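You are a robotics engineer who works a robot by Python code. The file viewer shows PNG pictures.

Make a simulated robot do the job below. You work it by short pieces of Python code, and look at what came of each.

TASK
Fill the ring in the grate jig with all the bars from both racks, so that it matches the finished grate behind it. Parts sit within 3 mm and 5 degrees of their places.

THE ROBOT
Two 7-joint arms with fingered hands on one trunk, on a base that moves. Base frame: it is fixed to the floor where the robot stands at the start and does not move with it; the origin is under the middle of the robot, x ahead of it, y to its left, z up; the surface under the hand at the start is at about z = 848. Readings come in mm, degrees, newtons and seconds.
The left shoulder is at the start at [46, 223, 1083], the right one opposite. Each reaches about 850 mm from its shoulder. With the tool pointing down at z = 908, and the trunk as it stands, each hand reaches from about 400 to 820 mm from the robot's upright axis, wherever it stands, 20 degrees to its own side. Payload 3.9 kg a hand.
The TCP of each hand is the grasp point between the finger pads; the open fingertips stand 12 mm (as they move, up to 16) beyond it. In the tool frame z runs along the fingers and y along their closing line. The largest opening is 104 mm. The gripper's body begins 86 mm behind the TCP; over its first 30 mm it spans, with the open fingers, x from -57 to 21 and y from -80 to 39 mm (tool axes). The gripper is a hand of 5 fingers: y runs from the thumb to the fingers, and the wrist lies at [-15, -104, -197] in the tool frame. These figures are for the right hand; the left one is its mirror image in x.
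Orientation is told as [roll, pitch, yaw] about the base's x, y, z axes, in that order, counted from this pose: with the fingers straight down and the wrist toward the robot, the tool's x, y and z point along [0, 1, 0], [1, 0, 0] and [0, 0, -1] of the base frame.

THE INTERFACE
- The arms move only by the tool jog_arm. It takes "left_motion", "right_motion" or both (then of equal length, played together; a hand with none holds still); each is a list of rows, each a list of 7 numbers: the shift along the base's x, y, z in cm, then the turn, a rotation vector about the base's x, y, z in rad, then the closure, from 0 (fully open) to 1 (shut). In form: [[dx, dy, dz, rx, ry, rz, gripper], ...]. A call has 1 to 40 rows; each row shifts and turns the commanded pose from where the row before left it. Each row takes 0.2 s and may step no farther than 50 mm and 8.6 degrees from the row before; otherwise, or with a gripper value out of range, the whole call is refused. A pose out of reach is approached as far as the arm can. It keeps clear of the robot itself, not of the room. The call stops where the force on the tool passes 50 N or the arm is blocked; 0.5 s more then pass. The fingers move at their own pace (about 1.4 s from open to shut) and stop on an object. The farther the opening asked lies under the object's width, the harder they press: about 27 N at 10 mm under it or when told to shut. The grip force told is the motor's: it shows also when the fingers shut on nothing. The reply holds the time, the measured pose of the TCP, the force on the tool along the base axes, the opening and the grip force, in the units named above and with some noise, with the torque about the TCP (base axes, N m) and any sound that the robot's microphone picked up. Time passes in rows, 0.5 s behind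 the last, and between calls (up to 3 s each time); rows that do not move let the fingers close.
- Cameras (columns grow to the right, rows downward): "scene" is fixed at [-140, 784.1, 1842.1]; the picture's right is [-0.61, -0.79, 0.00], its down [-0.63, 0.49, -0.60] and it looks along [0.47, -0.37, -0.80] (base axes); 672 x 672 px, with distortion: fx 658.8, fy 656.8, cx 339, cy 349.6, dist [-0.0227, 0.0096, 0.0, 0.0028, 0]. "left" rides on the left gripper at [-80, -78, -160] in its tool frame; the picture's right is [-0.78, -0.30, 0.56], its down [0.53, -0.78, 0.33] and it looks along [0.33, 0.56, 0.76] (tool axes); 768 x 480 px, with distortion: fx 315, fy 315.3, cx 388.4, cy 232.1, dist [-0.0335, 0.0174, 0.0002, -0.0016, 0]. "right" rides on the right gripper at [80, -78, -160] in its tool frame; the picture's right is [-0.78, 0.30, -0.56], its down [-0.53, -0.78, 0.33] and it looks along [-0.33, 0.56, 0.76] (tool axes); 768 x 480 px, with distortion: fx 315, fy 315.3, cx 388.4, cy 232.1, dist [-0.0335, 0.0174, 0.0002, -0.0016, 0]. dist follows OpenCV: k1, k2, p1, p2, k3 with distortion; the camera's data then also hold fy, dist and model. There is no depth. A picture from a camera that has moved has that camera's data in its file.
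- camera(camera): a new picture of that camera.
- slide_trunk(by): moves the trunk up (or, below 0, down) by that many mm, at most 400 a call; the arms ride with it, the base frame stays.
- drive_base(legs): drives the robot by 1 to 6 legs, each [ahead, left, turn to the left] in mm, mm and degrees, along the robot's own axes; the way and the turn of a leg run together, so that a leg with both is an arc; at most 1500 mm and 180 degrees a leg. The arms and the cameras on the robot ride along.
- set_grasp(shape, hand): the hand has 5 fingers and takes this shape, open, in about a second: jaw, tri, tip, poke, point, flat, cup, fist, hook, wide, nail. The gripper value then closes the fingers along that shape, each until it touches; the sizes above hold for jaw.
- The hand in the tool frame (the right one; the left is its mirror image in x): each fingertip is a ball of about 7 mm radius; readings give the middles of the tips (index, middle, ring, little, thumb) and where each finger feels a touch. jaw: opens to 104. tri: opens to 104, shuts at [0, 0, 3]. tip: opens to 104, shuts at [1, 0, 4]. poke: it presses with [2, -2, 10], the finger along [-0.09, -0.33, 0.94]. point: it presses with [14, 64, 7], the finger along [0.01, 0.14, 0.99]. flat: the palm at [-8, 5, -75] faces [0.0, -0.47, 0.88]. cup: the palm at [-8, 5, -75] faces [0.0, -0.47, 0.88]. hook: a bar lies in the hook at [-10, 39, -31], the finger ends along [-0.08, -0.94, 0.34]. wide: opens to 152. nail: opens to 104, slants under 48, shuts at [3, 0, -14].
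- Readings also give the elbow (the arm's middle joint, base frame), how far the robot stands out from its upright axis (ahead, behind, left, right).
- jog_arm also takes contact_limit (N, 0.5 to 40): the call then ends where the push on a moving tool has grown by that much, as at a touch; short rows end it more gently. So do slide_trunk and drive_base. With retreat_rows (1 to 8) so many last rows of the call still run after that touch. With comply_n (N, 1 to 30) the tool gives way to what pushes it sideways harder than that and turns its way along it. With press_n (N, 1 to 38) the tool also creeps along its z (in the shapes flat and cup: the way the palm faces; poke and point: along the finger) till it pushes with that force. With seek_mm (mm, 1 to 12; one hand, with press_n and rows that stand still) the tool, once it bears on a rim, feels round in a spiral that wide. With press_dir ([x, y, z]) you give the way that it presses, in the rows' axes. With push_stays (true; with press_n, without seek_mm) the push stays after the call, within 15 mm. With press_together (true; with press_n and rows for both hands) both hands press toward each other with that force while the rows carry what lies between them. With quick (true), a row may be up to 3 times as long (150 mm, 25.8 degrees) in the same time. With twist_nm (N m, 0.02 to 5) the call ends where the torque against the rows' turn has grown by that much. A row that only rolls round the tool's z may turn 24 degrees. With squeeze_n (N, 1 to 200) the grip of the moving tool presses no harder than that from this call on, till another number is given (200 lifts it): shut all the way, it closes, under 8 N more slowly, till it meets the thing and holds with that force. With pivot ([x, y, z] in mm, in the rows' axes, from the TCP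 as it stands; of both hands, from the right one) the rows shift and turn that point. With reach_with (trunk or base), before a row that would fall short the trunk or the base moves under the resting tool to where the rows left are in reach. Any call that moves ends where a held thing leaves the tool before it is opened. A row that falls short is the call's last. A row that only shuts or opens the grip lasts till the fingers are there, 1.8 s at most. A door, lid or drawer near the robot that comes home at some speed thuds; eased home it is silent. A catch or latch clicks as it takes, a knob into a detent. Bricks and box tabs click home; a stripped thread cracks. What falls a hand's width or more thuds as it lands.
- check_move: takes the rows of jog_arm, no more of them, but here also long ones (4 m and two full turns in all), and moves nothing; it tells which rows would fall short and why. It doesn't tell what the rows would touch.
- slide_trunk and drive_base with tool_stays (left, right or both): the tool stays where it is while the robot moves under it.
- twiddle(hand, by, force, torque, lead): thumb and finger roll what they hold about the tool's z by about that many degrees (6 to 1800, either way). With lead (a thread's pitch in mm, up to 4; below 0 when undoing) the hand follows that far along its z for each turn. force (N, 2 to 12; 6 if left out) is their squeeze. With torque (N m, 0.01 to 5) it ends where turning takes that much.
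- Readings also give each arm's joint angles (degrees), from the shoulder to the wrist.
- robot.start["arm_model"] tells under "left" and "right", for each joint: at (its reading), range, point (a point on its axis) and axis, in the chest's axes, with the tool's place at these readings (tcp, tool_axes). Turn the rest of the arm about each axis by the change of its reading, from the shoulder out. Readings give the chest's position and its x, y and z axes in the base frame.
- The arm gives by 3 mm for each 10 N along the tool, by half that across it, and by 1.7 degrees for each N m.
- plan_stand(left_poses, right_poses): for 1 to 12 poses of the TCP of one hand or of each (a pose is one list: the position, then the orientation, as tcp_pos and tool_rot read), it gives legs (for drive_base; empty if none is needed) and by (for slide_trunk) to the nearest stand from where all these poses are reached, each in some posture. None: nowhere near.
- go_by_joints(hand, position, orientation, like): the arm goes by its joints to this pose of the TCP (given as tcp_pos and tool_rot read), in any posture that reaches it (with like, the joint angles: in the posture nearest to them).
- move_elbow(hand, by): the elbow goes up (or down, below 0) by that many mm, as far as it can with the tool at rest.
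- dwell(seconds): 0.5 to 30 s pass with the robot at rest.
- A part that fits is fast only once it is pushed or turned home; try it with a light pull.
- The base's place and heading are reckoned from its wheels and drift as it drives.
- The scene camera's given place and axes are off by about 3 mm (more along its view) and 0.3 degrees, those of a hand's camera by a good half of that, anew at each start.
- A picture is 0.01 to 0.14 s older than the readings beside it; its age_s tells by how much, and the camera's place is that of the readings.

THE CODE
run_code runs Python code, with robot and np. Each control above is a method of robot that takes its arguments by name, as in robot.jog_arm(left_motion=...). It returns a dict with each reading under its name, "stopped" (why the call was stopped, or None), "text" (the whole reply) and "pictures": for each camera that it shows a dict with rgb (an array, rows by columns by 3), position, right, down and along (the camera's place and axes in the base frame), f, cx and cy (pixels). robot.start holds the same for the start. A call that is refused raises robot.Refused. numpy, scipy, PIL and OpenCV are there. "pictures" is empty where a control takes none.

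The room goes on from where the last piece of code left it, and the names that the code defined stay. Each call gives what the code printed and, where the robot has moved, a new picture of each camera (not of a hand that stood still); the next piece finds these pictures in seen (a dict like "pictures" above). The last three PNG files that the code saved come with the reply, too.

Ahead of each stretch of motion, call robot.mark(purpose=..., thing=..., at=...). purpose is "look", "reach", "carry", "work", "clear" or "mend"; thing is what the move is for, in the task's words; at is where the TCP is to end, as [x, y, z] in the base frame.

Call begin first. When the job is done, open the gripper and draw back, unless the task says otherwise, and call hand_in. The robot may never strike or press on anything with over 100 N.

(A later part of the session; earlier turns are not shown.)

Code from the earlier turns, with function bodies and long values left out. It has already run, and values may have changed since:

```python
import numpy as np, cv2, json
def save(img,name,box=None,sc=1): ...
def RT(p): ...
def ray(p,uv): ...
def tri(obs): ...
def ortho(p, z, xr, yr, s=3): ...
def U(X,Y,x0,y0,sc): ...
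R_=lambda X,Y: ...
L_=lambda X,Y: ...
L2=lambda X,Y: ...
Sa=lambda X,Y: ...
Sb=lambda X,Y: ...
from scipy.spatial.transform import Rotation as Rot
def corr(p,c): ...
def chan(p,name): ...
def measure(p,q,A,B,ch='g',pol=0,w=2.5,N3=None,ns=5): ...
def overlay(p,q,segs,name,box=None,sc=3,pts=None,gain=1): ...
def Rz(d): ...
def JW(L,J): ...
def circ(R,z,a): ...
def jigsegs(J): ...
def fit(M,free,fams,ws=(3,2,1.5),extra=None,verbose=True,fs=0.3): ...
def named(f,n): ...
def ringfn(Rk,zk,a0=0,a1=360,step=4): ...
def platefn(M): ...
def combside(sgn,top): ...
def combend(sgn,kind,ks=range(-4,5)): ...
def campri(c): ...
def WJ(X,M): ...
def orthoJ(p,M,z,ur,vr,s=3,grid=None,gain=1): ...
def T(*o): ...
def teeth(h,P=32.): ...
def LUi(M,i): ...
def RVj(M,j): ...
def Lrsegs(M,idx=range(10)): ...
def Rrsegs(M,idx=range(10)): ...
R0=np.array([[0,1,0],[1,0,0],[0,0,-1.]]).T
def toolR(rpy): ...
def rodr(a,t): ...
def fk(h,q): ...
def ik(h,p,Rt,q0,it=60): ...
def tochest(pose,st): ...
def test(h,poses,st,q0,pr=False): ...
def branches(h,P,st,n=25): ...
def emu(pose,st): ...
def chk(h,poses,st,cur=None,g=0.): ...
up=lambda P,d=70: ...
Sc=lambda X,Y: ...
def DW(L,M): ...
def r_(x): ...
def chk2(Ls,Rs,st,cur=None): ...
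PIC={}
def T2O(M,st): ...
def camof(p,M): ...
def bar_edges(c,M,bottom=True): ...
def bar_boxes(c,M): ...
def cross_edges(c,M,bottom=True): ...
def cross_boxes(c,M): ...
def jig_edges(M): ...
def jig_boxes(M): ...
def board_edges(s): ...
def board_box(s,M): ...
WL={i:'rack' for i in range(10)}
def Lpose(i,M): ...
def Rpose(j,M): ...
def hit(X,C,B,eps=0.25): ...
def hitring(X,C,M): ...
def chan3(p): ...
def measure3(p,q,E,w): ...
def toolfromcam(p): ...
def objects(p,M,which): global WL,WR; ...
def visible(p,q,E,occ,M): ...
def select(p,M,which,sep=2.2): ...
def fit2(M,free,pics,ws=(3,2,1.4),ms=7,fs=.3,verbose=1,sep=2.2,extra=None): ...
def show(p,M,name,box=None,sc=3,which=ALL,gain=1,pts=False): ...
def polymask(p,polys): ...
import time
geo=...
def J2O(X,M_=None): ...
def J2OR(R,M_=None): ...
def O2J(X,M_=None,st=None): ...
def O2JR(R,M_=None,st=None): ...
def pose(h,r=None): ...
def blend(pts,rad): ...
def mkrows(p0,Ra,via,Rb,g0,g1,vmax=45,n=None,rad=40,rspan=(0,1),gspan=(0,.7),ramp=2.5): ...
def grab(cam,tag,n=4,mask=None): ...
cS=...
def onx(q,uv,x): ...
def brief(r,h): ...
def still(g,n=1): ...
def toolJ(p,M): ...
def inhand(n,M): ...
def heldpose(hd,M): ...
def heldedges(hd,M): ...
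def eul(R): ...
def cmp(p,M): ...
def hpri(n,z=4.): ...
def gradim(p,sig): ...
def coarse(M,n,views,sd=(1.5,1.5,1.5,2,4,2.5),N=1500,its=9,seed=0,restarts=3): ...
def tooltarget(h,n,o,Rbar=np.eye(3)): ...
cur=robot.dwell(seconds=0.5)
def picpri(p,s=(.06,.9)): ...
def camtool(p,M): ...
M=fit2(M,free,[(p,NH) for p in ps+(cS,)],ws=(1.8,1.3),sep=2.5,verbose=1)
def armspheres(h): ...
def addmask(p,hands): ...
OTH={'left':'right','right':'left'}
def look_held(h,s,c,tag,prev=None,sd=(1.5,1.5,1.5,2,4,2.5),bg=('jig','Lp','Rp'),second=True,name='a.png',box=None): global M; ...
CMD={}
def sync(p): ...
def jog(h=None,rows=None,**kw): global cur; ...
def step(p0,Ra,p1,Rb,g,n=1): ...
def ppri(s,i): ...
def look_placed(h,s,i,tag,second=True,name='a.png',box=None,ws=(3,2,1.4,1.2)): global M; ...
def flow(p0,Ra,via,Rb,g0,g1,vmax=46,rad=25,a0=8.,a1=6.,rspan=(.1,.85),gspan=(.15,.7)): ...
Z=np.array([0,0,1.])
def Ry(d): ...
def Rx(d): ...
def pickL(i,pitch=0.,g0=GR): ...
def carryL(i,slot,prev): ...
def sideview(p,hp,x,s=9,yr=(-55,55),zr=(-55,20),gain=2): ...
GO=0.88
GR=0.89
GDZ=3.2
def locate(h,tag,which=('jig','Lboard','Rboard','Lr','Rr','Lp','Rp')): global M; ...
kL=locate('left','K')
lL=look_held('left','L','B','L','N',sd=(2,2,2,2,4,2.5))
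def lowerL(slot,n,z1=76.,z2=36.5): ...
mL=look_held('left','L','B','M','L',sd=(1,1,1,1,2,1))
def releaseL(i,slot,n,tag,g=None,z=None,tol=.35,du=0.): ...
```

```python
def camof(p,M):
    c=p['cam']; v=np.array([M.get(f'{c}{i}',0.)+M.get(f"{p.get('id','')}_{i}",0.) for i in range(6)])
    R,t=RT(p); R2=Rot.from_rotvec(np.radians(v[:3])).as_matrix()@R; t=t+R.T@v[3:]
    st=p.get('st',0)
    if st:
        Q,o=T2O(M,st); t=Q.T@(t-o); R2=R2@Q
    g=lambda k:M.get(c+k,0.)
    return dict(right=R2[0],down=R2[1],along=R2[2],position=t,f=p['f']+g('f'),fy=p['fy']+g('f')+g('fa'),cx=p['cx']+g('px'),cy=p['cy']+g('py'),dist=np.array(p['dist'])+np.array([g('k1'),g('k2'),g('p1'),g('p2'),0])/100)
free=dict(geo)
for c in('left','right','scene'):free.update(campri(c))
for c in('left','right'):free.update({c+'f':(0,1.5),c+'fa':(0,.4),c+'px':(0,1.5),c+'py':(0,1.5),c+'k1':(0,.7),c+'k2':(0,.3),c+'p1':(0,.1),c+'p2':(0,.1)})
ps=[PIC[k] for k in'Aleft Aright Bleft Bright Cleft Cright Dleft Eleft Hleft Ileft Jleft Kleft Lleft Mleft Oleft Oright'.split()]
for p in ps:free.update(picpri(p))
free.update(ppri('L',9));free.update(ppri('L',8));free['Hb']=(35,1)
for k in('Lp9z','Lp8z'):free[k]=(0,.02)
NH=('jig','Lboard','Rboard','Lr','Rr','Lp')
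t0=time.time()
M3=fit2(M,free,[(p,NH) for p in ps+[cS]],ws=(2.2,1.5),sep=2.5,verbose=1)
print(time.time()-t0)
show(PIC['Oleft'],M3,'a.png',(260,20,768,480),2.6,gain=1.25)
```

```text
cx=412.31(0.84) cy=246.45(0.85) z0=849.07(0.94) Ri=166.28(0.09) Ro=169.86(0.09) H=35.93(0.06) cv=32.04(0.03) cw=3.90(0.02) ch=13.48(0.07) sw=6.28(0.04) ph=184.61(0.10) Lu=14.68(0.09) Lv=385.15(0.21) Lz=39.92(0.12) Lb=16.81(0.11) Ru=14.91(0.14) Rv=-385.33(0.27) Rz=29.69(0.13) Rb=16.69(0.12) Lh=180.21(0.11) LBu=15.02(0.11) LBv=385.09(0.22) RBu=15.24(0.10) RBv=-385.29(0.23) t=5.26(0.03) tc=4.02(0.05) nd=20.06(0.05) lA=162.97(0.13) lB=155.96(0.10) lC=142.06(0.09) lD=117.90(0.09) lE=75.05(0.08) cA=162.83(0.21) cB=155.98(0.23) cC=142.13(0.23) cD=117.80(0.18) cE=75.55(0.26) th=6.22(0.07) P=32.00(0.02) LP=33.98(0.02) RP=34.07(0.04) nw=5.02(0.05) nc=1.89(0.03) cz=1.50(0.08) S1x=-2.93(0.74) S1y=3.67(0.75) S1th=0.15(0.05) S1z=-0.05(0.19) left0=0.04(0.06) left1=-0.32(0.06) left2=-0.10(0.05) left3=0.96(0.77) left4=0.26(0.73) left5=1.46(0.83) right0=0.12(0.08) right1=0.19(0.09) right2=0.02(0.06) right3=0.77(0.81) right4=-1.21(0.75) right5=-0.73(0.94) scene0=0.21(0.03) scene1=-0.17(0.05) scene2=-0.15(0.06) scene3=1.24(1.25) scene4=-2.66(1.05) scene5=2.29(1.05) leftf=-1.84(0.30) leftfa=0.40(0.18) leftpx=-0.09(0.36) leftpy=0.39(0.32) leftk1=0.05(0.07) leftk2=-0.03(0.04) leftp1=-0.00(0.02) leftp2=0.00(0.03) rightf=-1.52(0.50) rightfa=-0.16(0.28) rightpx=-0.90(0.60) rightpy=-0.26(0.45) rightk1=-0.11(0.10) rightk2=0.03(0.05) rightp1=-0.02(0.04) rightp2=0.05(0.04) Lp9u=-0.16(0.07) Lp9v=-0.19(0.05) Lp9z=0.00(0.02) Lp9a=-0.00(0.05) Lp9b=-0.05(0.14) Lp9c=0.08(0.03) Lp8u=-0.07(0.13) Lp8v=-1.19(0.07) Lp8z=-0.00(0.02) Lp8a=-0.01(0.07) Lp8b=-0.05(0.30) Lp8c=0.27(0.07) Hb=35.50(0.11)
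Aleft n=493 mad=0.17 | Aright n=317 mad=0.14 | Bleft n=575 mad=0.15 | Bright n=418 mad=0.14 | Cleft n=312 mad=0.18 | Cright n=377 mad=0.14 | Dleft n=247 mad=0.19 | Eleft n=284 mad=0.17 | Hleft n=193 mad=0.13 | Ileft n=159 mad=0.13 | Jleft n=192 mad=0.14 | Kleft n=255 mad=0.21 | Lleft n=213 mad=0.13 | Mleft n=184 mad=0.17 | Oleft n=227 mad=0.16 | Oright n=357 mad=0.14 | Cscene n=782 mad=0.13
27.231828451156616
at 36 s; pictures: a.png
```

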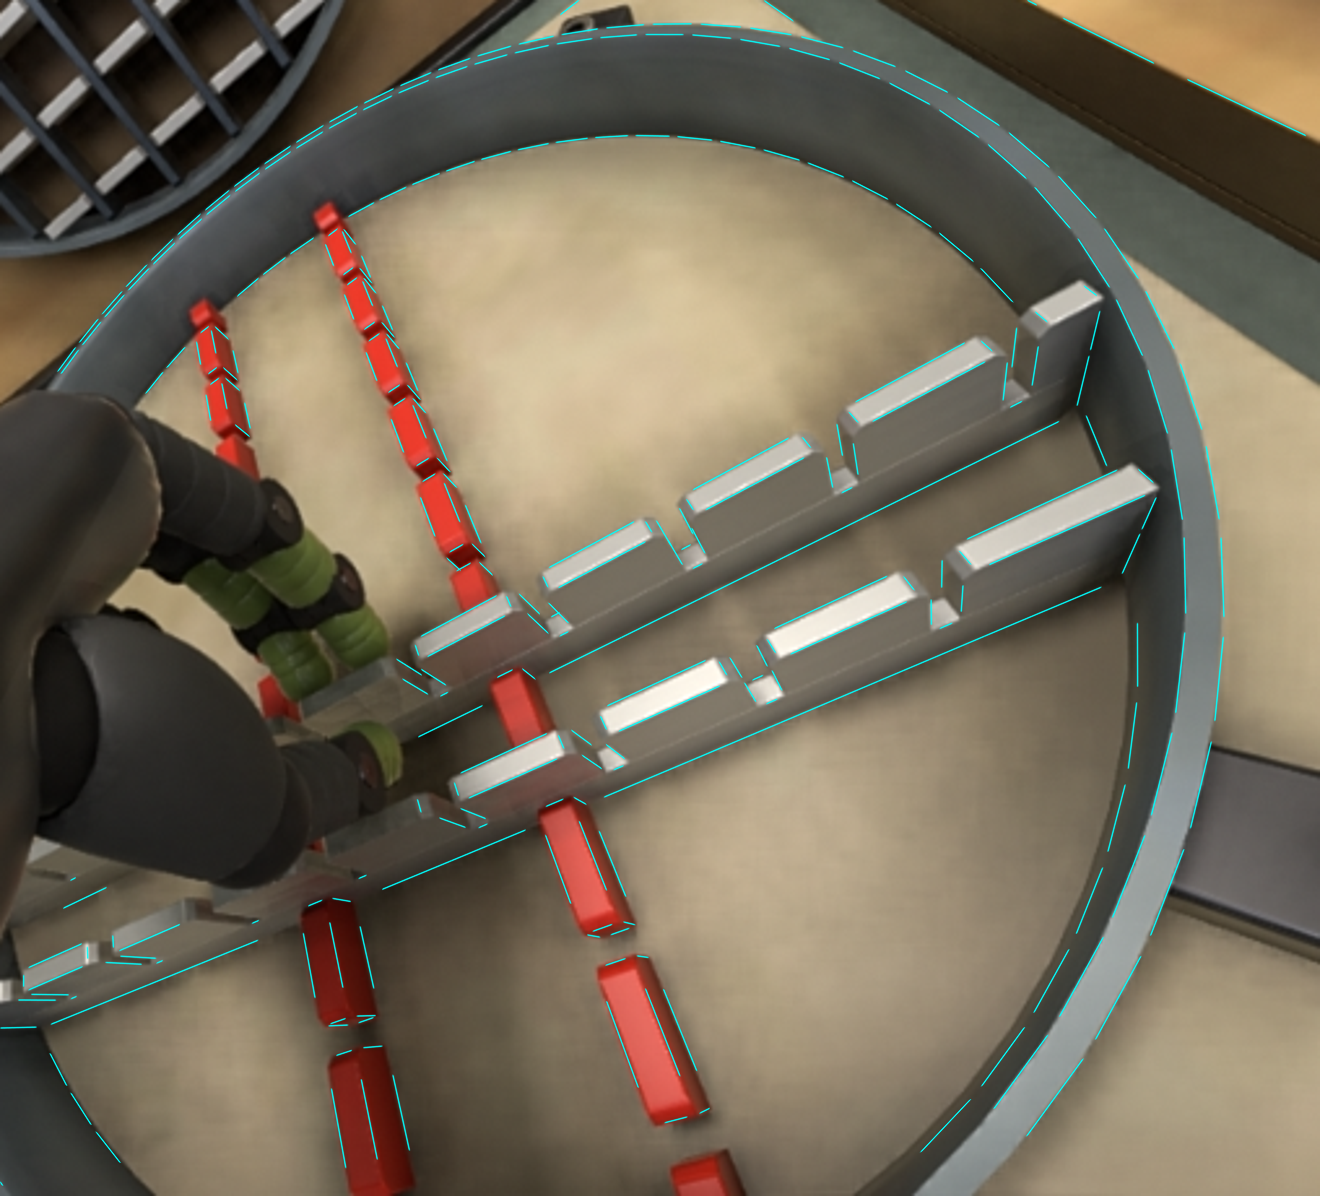

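```python
M=M3
def sync(p,gain=1.):
    R,t=toolJ(p,M);h=p['cam'];p0,Ra=CMD[h];d=J2O(t)-p0;w=Rot.from_matrix(J2OR(R)@Ra.T).as_rotvec()
    print('vision - cmd',(t-O2J(p0)).round(2),eul(R@O2JR(Ra).T).round(2))
    CMD[h]=(p0+gain*d,Rot.from_rotvec(gain*w).as_matrix()@Ra)
sync(PIC['Oleft'])
def pickL(i,g0=None,du=-1.3,dv=-0.7):
    p,R=CMD['left'];tg=J2O([LUi(M,i)+du,M['Lv']+dv,M['Lz']-GDZ]);Rg=J2OR(R0)
    zt=tg[2]+48
    rows=flow(p,R,[np.r_[p[:2],zt],np.r_[tg[:2],zt],tg],Rg,g0 or GR,GO,rad=24,a1=5.)
    for w in rows:w[6]=GR
    c=robot.check_move(left_motion=rows)['text'].split('\n')[0];assert c.startswith('every'),c
    robot.mark(purpose='reach',thing='notched bar in the left rack',at=list(tg.round()))
    r=jog('left',rows);assert not r['stopped']
    e=np.array(r['left_tcp_pos'])-tg;assert np.abs(e).max()<4.5 and np.abs(r['left_contact_force']).max()<5,e
    r=jog('left',still(1,2));assert not r['stopped'] and r['left_grip_force']>20
    sync(locate('left',f'K{i}'))
M.update(HNu=0.6,HNv=0.5,HNz=3.4,HNa=0.3,HNb=5.,HNc=-2.)
pickL(7)
carryL(7,-112,'N')
sync(look_held('left','L','D','h7','N',sd=(2,2,2,2,4,2.5)))
```

```text
vision - cmd [-0.28 -0.02  0.09] [0.08 0.11 0.05]
t=40.3 left J=[-71.1 382.   37.5] rot=[-0.4 -0.2  0.2] F=[-0.3, 0.0, -0.5] T=[0.0, 0.0, 0.0] gap=12.2 grip=0.0 stopped=None
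t=41.8 left J=[-69.9 381.9  37.1] rot=[-0.4 -0.3  0.2] F=[1.9, 0.3, -0.6] T=[0.04, -0.04, 0.03] gap=0.1 grip=27.0 stopped=None
   ! left_mean force: [1.39, -0.1, 0.12]
   ! left_touch: [[-12.8, 3.7, 6.0], [8.9, 2.5, 4.5], -, -, [-0.2, -1.4, 2.2]]
   ! right_mean force: [-0.03, 0.33, 0.09]
K7left vision tool [-70.96 383.38  36.58] [-0.36 -0.21  0.22] minus reading [-1.05  1.48 -0.5 ] [ 0.04  0.09 -0.01]
vision - cmd [ 0.62 -1.07 -0.14] [-0.36 -0.21  0.22]
t=46.7 left J=[-112.2   -0.7   75.8] rot=[-0.1 -4.8  1.5] F=[-0.2, -0.3, -4.0] T=[-0.04, 0.02, 0.02] gap=1.0 grip=27.4 stopped=None
   ! left_touch: [[-4.3, 5.3, 2.8], [8.4, 3.8, 3.5], -, -, [2.1, 0.9, 2.1]]
[99.8, 23.1, -86.8, 120.7, 53.0, -101.9, 100.1]
coarse [(12.1, [3.6, -1.8, 3.9, 0.6, 1.6, -0.4]), (12.1, [3.7, -1.8, 3.5, 1.1, 1.6, -0.2])] of 96
Hh7u=3.46(0.51) Hh7v=-2.01(0.24) Hh7z=3.49(1.29) Hh7a=0.59(1.18) Hh7b=1.23(0.66) Hh7c=-0.12(0.51)
h7left n=212 mad=0.12 | h7right n=221 mad=0.19
h7left vision tool [-112.43    0.81   75.84] [-0.01 -4.78  1.56] minus reading [-0.18  1.47  0.07] [0.02 0.02 0.04]
BAR in jig: o [-109.21   -1.11   79.61] rot [ 0.57 -3.55  1.46]
vision - cmd [-0.14  1.34  0.28] [ 0.3   0.22 -0.43]
at 47 s; pictures: scene, left, a.png
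```

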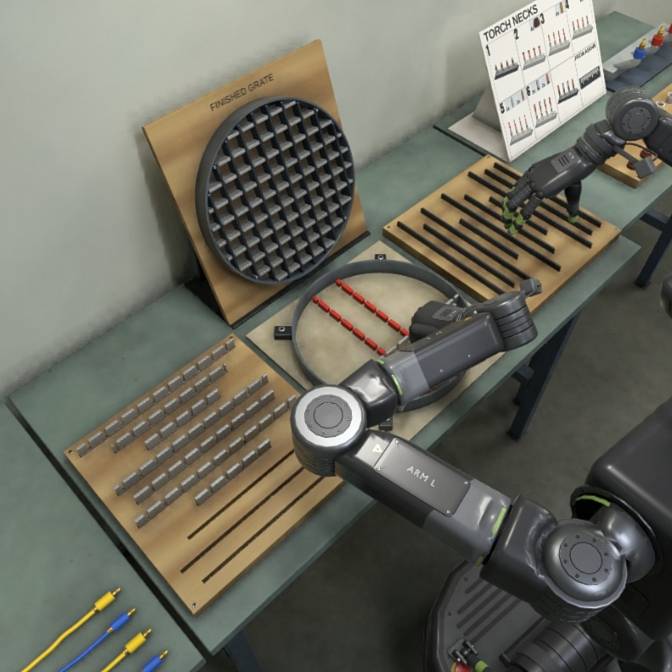

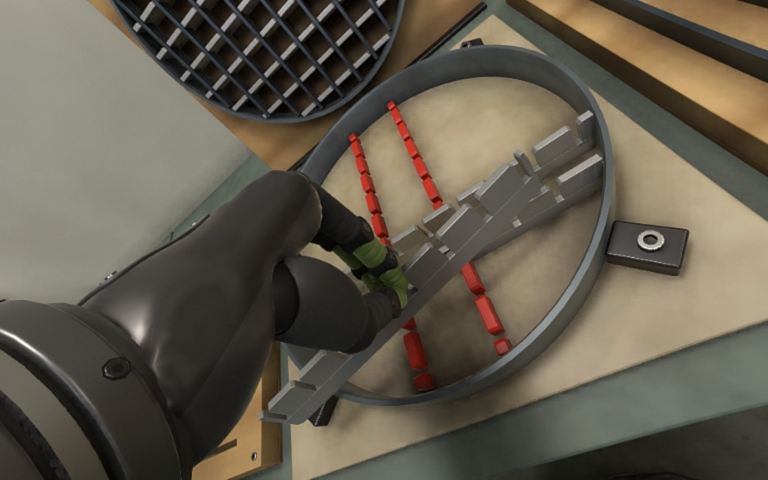

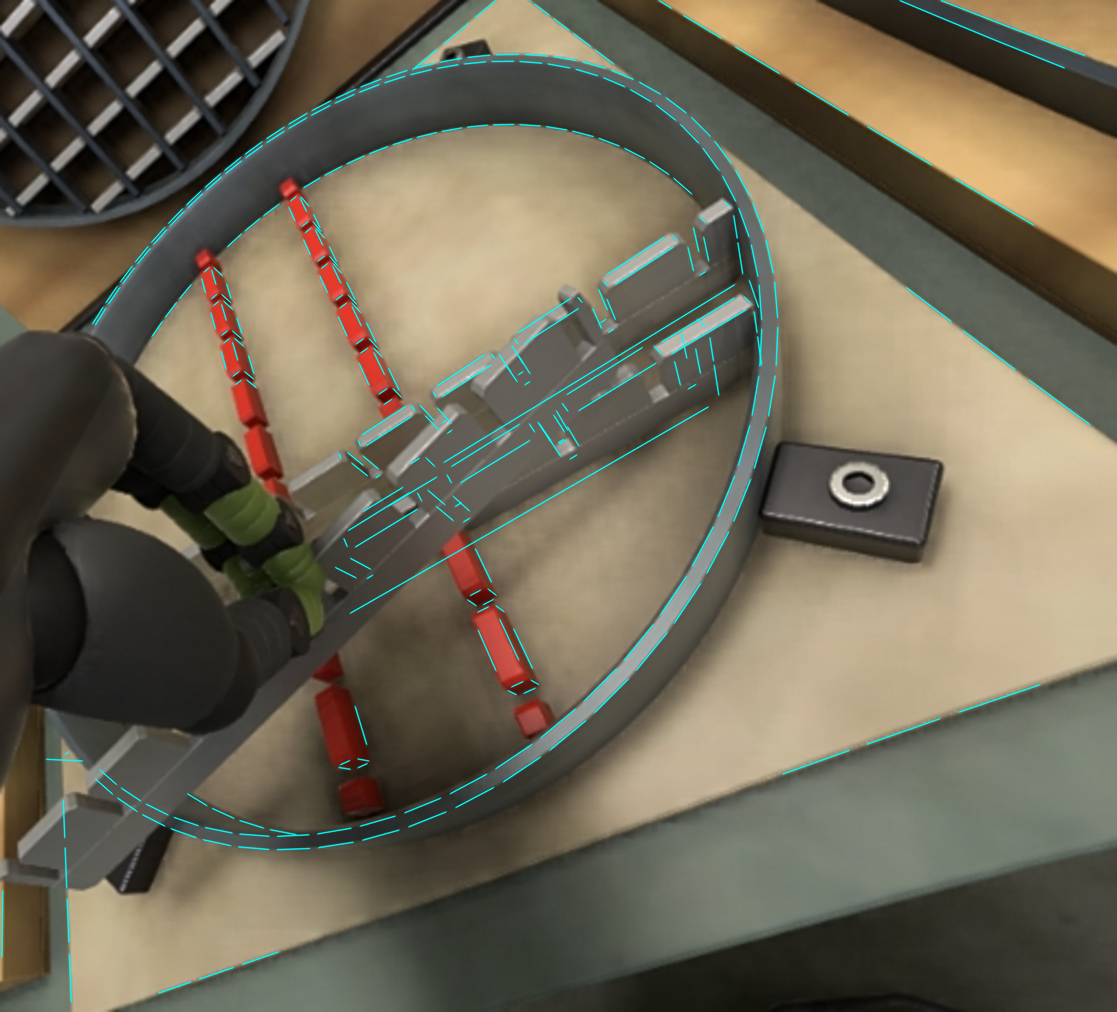

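```python
p=PIC['h7left'];p2=PIC['h7right'];print(cur['left_fingertips'])
M.update(Hh7u=2,Hh7v=1,Hh7z=3.5,Hh7a=0,Hh7b=4,Hh7c=19)
for k in range(2):M=coarse(M,'h7',[p,p2],sd=(3,3,2,3,5,4),restarts=3)
fr={};[fr.update(picpri(v,(.12,1.2))) for v in(p,p2)]
M=fit2(M,dict({k:(M[k],v[1]) for k,v in hpri('h7').items()},**fr),[(v,('jig','Lp','held')) for v in(p,p2)],ws=(2,1.4,1.2),sep=2.5,ms=5)
R,o=heldpose(p['held'][0],M);print(o,eul(R))
show(p,M,'a.png',(240,90,640,450),3.2,gain=1.3,which=('held',))
save(np.clip(np.concatenate([PIC['K7left']['rgb'][220:340,340:460],p['rgb'][220:340,340:460]],1)*1.8,0,255),'b.png',None,5.5)
save(np.clip(p2['rgb']*1.5,0,255),'c.png',(220,10,400,200),6)
```

```text
[[-4.7, 3.0, 2.8], [8.9, 6.1, 4.0], [24.6, -4.4, -66.2], [37.0, -6.1, -69.9], [1.2, -4.6, 1.6]]
coarse [(46.4, [0.2, 8.6, 3.0, 0.1, 11.1, 15.7]), (46.3, [0.2, 8.6, 3.0, 0.1, 11.2, 15.7]), (46.3, [0.1, 8.6, 3.1, 0.1, 10.9, 15.7])] of 114
coarse [(48.5, [0.3, 8.6, 2.9, 0.0, 11.1, 15.7]), (48.5, [0.2, 8.6, 2.9, 0.0, 11.2, 15.7]), (48.4, [0.3, 8.6, 3.0, 0.0, 11.1, 15.7])] of 111
Hh7u=0.38(0.12) Hh7v=8.62(0.09) Hh7z=3.15(0.17) Hh7a=0.05(0.10) Hh7b=12.16(0.35) Hh7c=15.78(0.06)
h7left n=244 mad=0.13 | h7right n=237 mad=0.19
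[-112.53789867    9.40995826   79.02346674] [-0.77658906  7.41412434 17.30183908]
at 47 s; pictures: a.png, b.png, c.png
```

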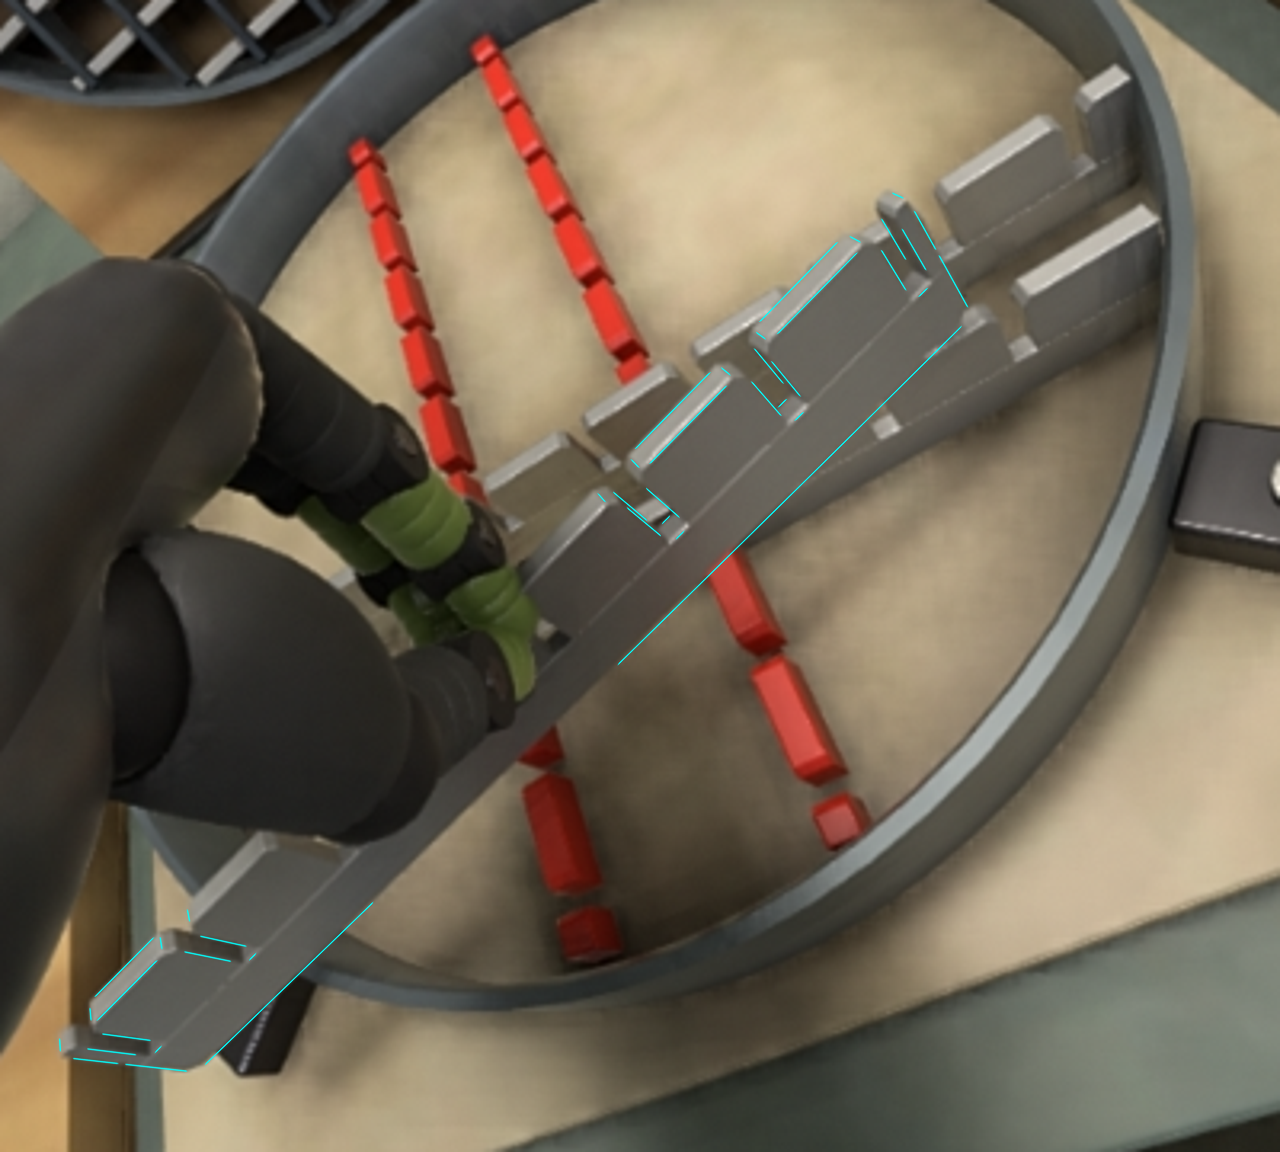

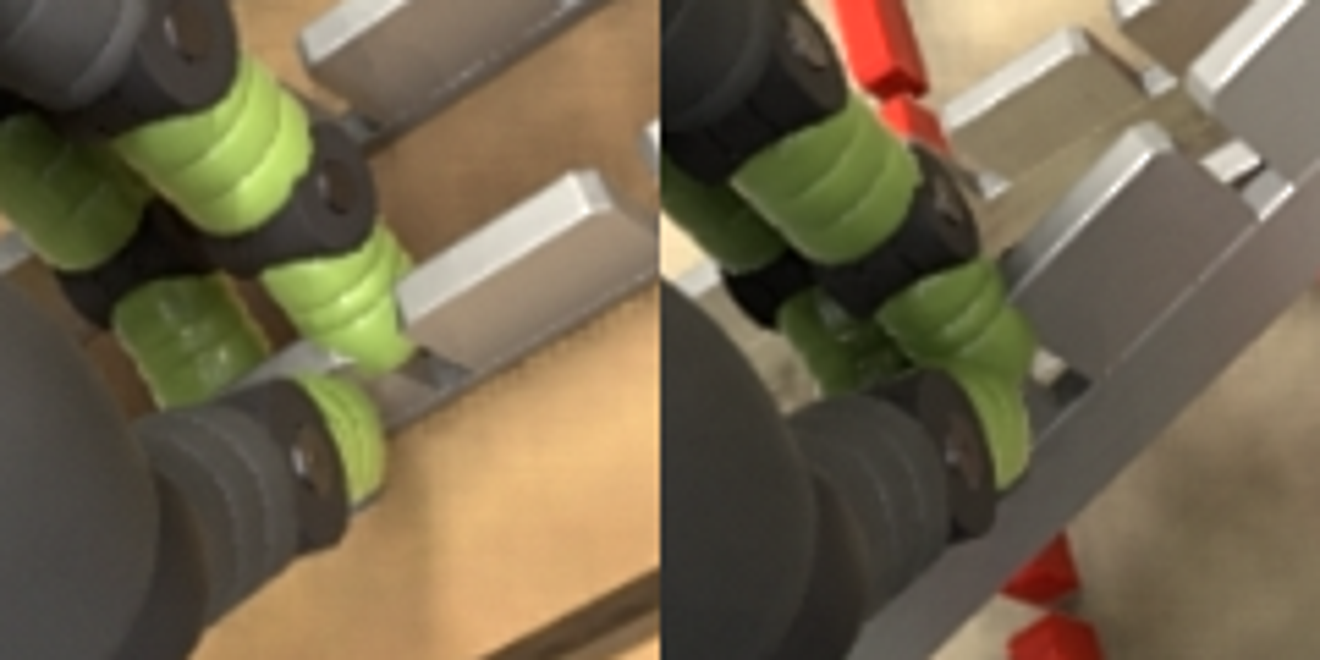

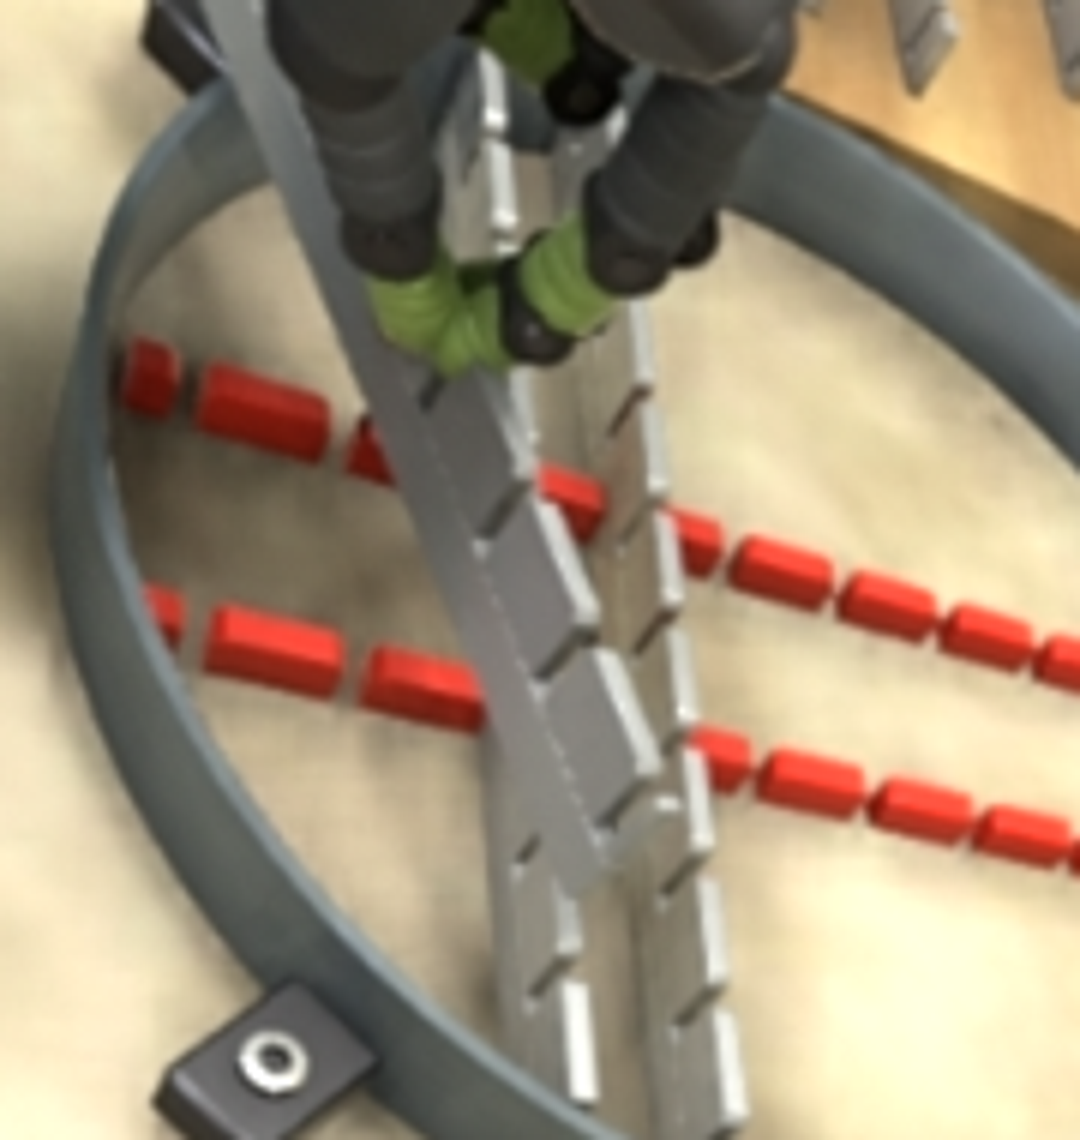

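```python
sync(PIC['h7left'])
p,R=CMD['left'];tg,Rg=tooltarget('left','h7',[-112,0,78.5],Ry(2))
rows=flow(p,R,[tg],Rg,1,1,rspan=(0,1),a0=1.5,a1=1.5);print(len(rows),eul(O2JR(Rg)@R0.T).round(1))
t2,_=tooltarget('left','h7',[-112,0,36],Ry(2))
c=robot.check_move(left_motion=rows+step(tg,Rg,t2,Rg,1,2))['text'].split('\n')[0];print(c)
if c.startswith('every'):
    robot.mark(purpose='mend',thing='notched bar',at=list(tg.round()))
    r=jog('left',rows+still(1,1));print(r['left_joint angles'],r['left_elbow'])
    sync(look_held('left','L','D','i7','h7',sd=(1.5,1.5,1.5,2,3,3),box=(240,40,748,480)))
```

```text
vision - cmd [ 0.   -0.02  0.02] [0.01 0.   0.  ]
4 [ -0.3 -10.2 -15.8]
every row is in reach
t=48.2 left J=[-113.6   -9.1   76. ] rot=[  1.  -10.1 -15.5] F=[0.6, -0.1, -2.7] T=[-0.06, -0.02, -0.01] gap=0.0 grip=26.9 stopped=None
   ! left_touch: [[-10.8, 2.1, 4.4], [8.1, 3.9, 3.3], -, -, [-1.1, -0.2, 3.6]]
[99.3, 27.9, -88.4, 126.0, 45.9, -90.5, 87.9] [184.9, 565.2, 1096.8]
coarse [(36.3, [0.1, 6.6, 3.2, -5.4, 12.7, 2.2]), (20.4, [2.3, 7.3, 2.3, -2.6, 11.7, 20.6])] of 114
Hi7u=0.41(0.15) Hi7v=6.69(0.07) Hi7z=3.14(0.18) Hi7a=-5.56(0.10) Hi7b=12.71(0.26) Hi7c=1.96(0.09)
i7left n=200 mad=0.14 | i7right n=245 mad=0.18
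i7left vision tool [-113.86   -8.84   76.03] [ -0.36 -10.04 -15.4 ] minus reading [-0.27  0.22  0.05] [ 0.03  0.12 -0.05]
BAR in jig: o [-112.24   -2.41   79.3 ] rot [ -4.32   3.35 -13.85]
vision - cmd [ 0.29 -0.55  0.85] [-0.05  0.14  0.37]
at 48 s; pictures: scene, left, a.png
```

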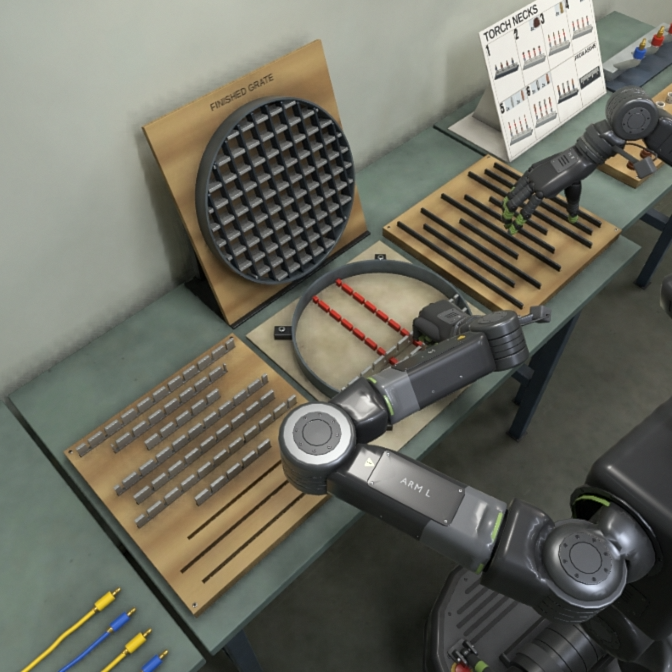

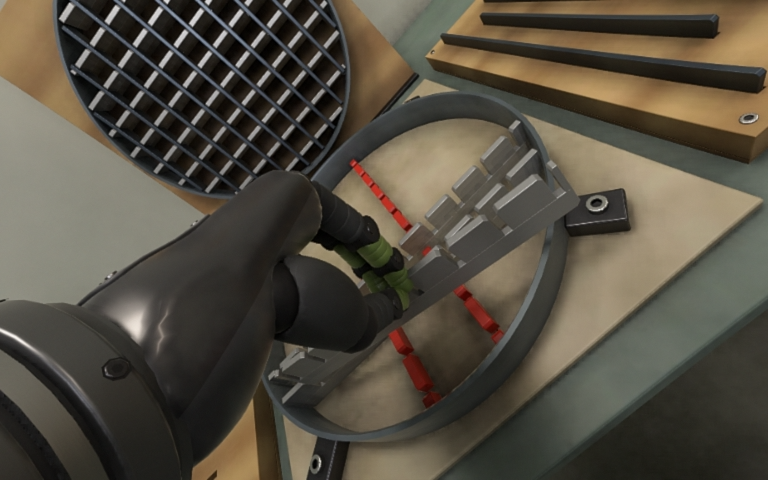

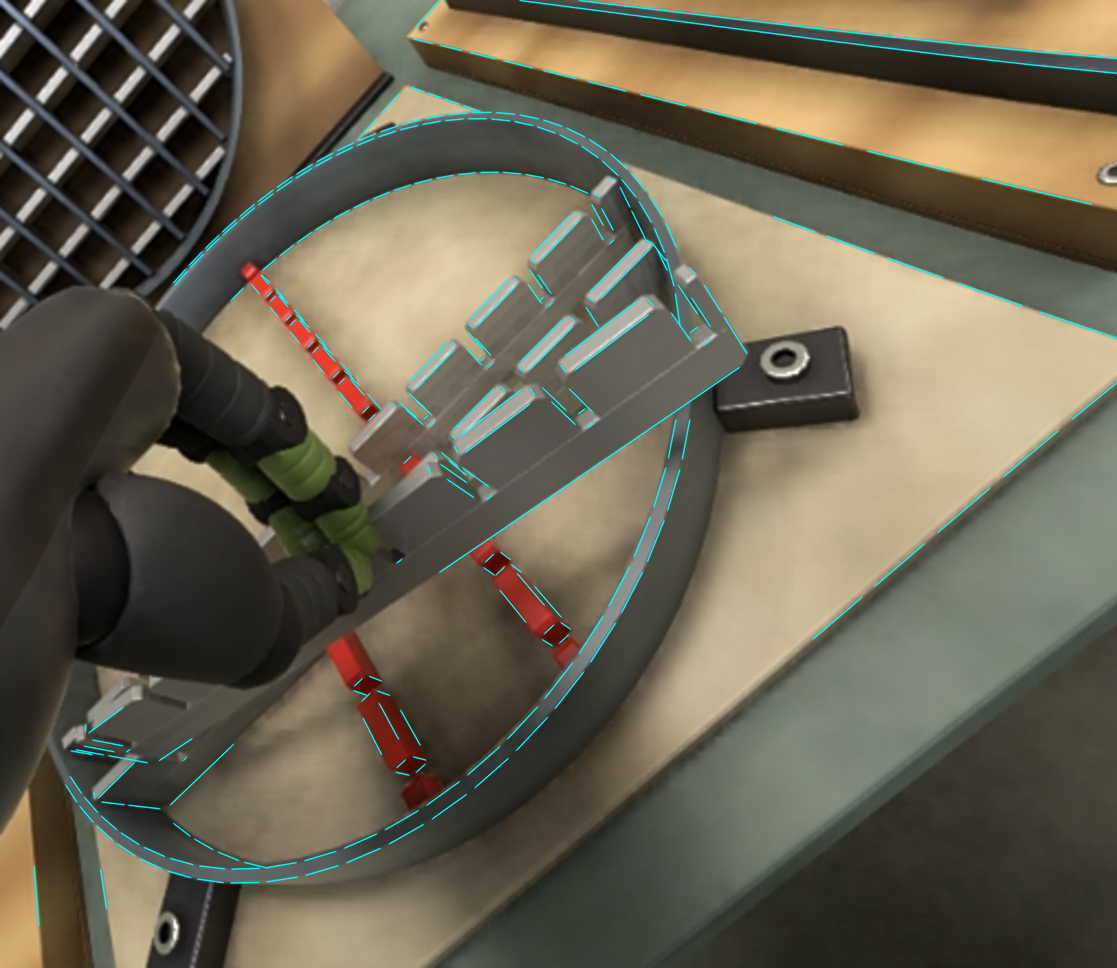

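```python
print(cur['left_fingertips'])
p,R=CMD['left'];tg,Rg=tooltarget('left','i7',[-112,0,80],Ry(3))
tm,Rm=tooltarget('left','i7',[-112,-1,82],Rz(-12)@Ry(3))
rows=step(p,R,tm,Rm,1,3)+flow(tm,Rm,[tg],Rg,1,1,rspan=(0,1),a0=.15,a1=.15,vmax=.45)
print(len(rows),eul(O2JR(Rg)@R0.T).round(1))
c=robot.check_move(left_motion=rows)['text'].split('\n')[0];print(c)
if c.startswith('every'):
    robot.mark(purpose='mend',thing='notched bar',at=list(tg.round()))
    r=jog('left',rows+still(1,1));print(r['left_joint angles'],r['left_fingertips'])
    sync(look_held('left','L','D','j7','i7',sd=(1.5,2,1.5,3,3,5),box=(240,40,748,480)))
```

```text
[[-7.8, 1.6, 1.5], [7.9, 6.8, 4.7], [24.6, -4.4, -66.2], [37.0, -6.1, -69.9], [-0.6, -5.4, 1.7]]
9 [ 5.5 -9.7 -2.1]
every row is in reach
t=50.7 left J=[-112.    -7.5   76. ] rot=[ 5.9 -9.7 -2.9] F=[-0.1, 0.2, -2.2] T=[-0.04, 0.02, 0.01] gap=0.0 grip=27.2 stopped=None
   ! left_touch: [[-10.6, 3.4, 4.8], [8.7, 2.3, 2.6], -, -, [-0.9, -0.8, 3.0]]
[102.9, 19.2, -91.6, 120.6, 50.1, -103.4, 98.6] [[-7.2, 2.6, 2.9], [10.9, 7.0, 3.7], [24.6, -4.4, -66.2], [37.0, -6.1, -69.9], [-0.6, -5.4, 1.7]]
coarse [(49.5, [0.7, 6.1, 1.2, -6.9, 12.0, 4.7]), (49.5, [0.7, 6.1, 1.3, -6.9, 12.1, 4.8])] of 100
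Hj7u=0.90(0.12) Hj7v=6.01(0.07) Hj7z=0.86(0.16) Hj7a=-6.98(0.09) Hj7b=13.06(0.32) Hj7c=4.90(0.06)
j7left n=220 mad=0.13 | j7right n=242 mad=0.19
j7left vision tool [-111.49   -6.94   75.63] [ 5.64 -9.74 -2.22] minus reading [ 0.52  0.6  -0.34] [-0.01  0.09  0.15]
BAR in jig: o [-110.56   -1.08   77.23] rot [-1.51  3.22  2.71]
vision - cmd [ 0.57 -0.59 -0.56] [ 0.15 -0.02 -0.11]
at 51 s; pictures: scene, left, a.png
```

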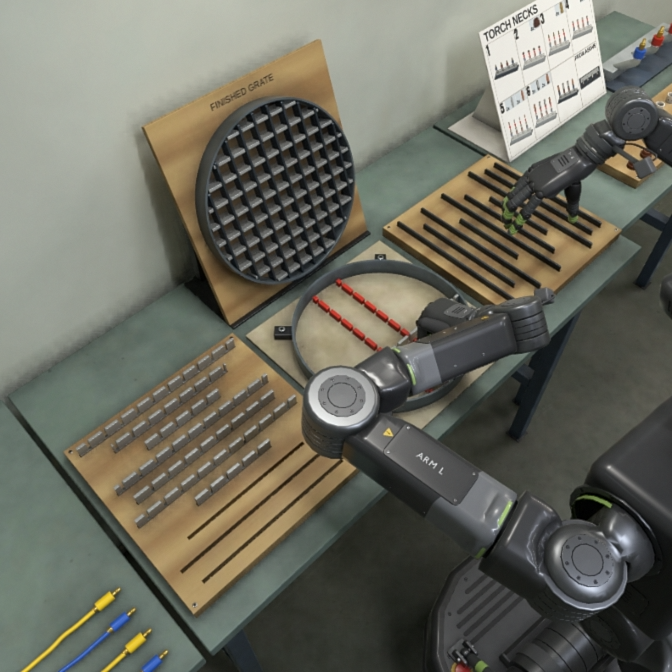

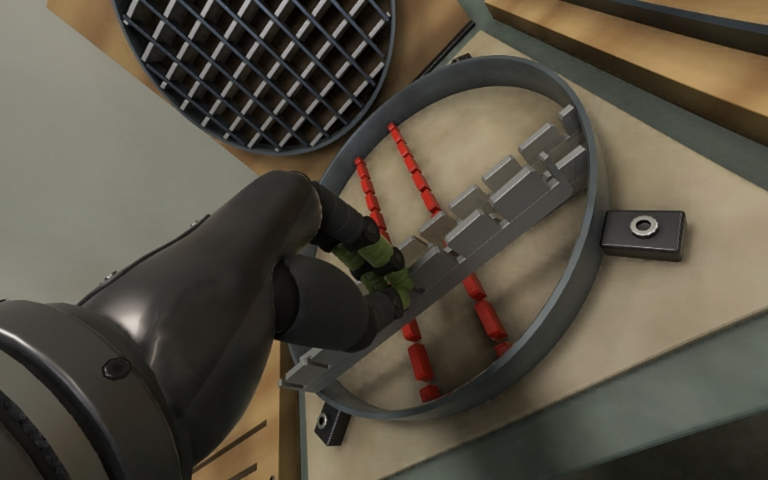

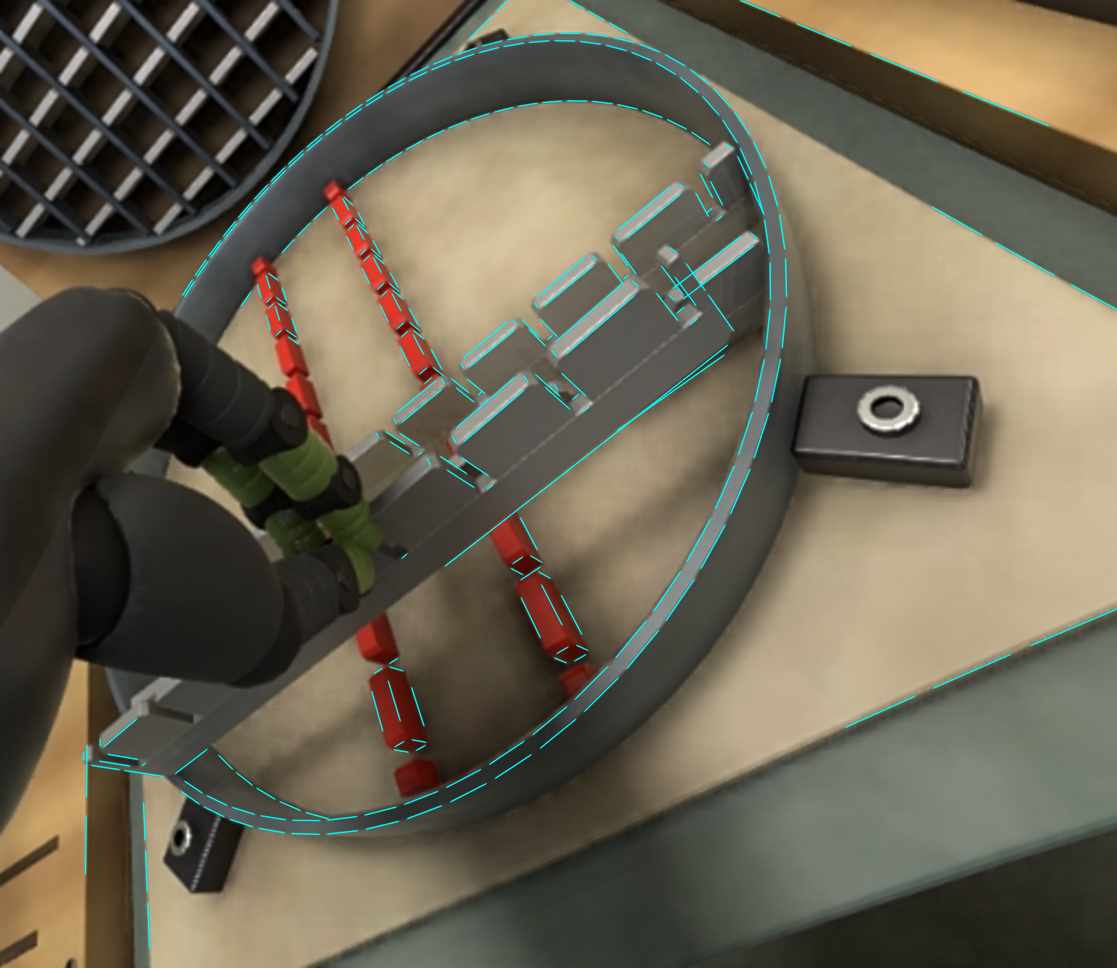

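```python
p,R=CMD['left'];t1,Rg=tooltarget('left','j7',[-111.6,0,76.5],Ry(2.5))
rows=step(p,R,t1,Rg,1,2)
for dz in(4,8,10,10,5,2.5):rows+=[[0,0,-dz/10,0,0,0,1]]
robot.mark(purpose='carry',thing='notched bar',at=list((t1-39.5*Z).round()))
r=jog('left',rows)
sync(look_held('left','L','D','k7','j7',sd=(1.5,2,2,3,3,3),box=(240,40,748,480)))
```

```text
t=52.8 left J=[-112.    -6.2   34.8] rot=[  7.2 -10.6  -5.7] F=[2.2, -0.6, -2.5] T=[-0.02, -0.03, -0.02] gap=0.6 grip=26.6 stopped=None
   ! left_touch: [[-9.5, 4.4, 4.3], [8.7, 4.0, 3.4], -, -, [0.7, -0.9, 3.5]]
coarse [(34.2, [1.2, 5.8, 1.3, -6.2, 11.0, 5.0]), (34.2, [1.2, 5.8, 1.2, -6.1, 10.8, 5.0])] of 71
Hk7u=1.34(0.14) Hk7v=5.89(0.07) Hk7z=1.32(0.18) Hk7a=-6.38(0.09) Hk7b=12.42(0.46) Hk7c=4.81(0.09)
k7left n=207 mad=0.14 | k7right n=225 mad=0.18
k7left vision tool [-112.97   -5.33   35.57] [  6.59 -10.86  -4.88] minus reading [-1.01  0.9   0.8 ] [-0.07  0.07  0.1 ]
BAR in jig: o [-111.48    0.23   37.82] rot [0.27 1.55 0.05]
vision - cmd [-0.19  0.43  0.33] [-0.31 -0.29  0.12]
at 53 s; pictures: scene, left, a.png
```

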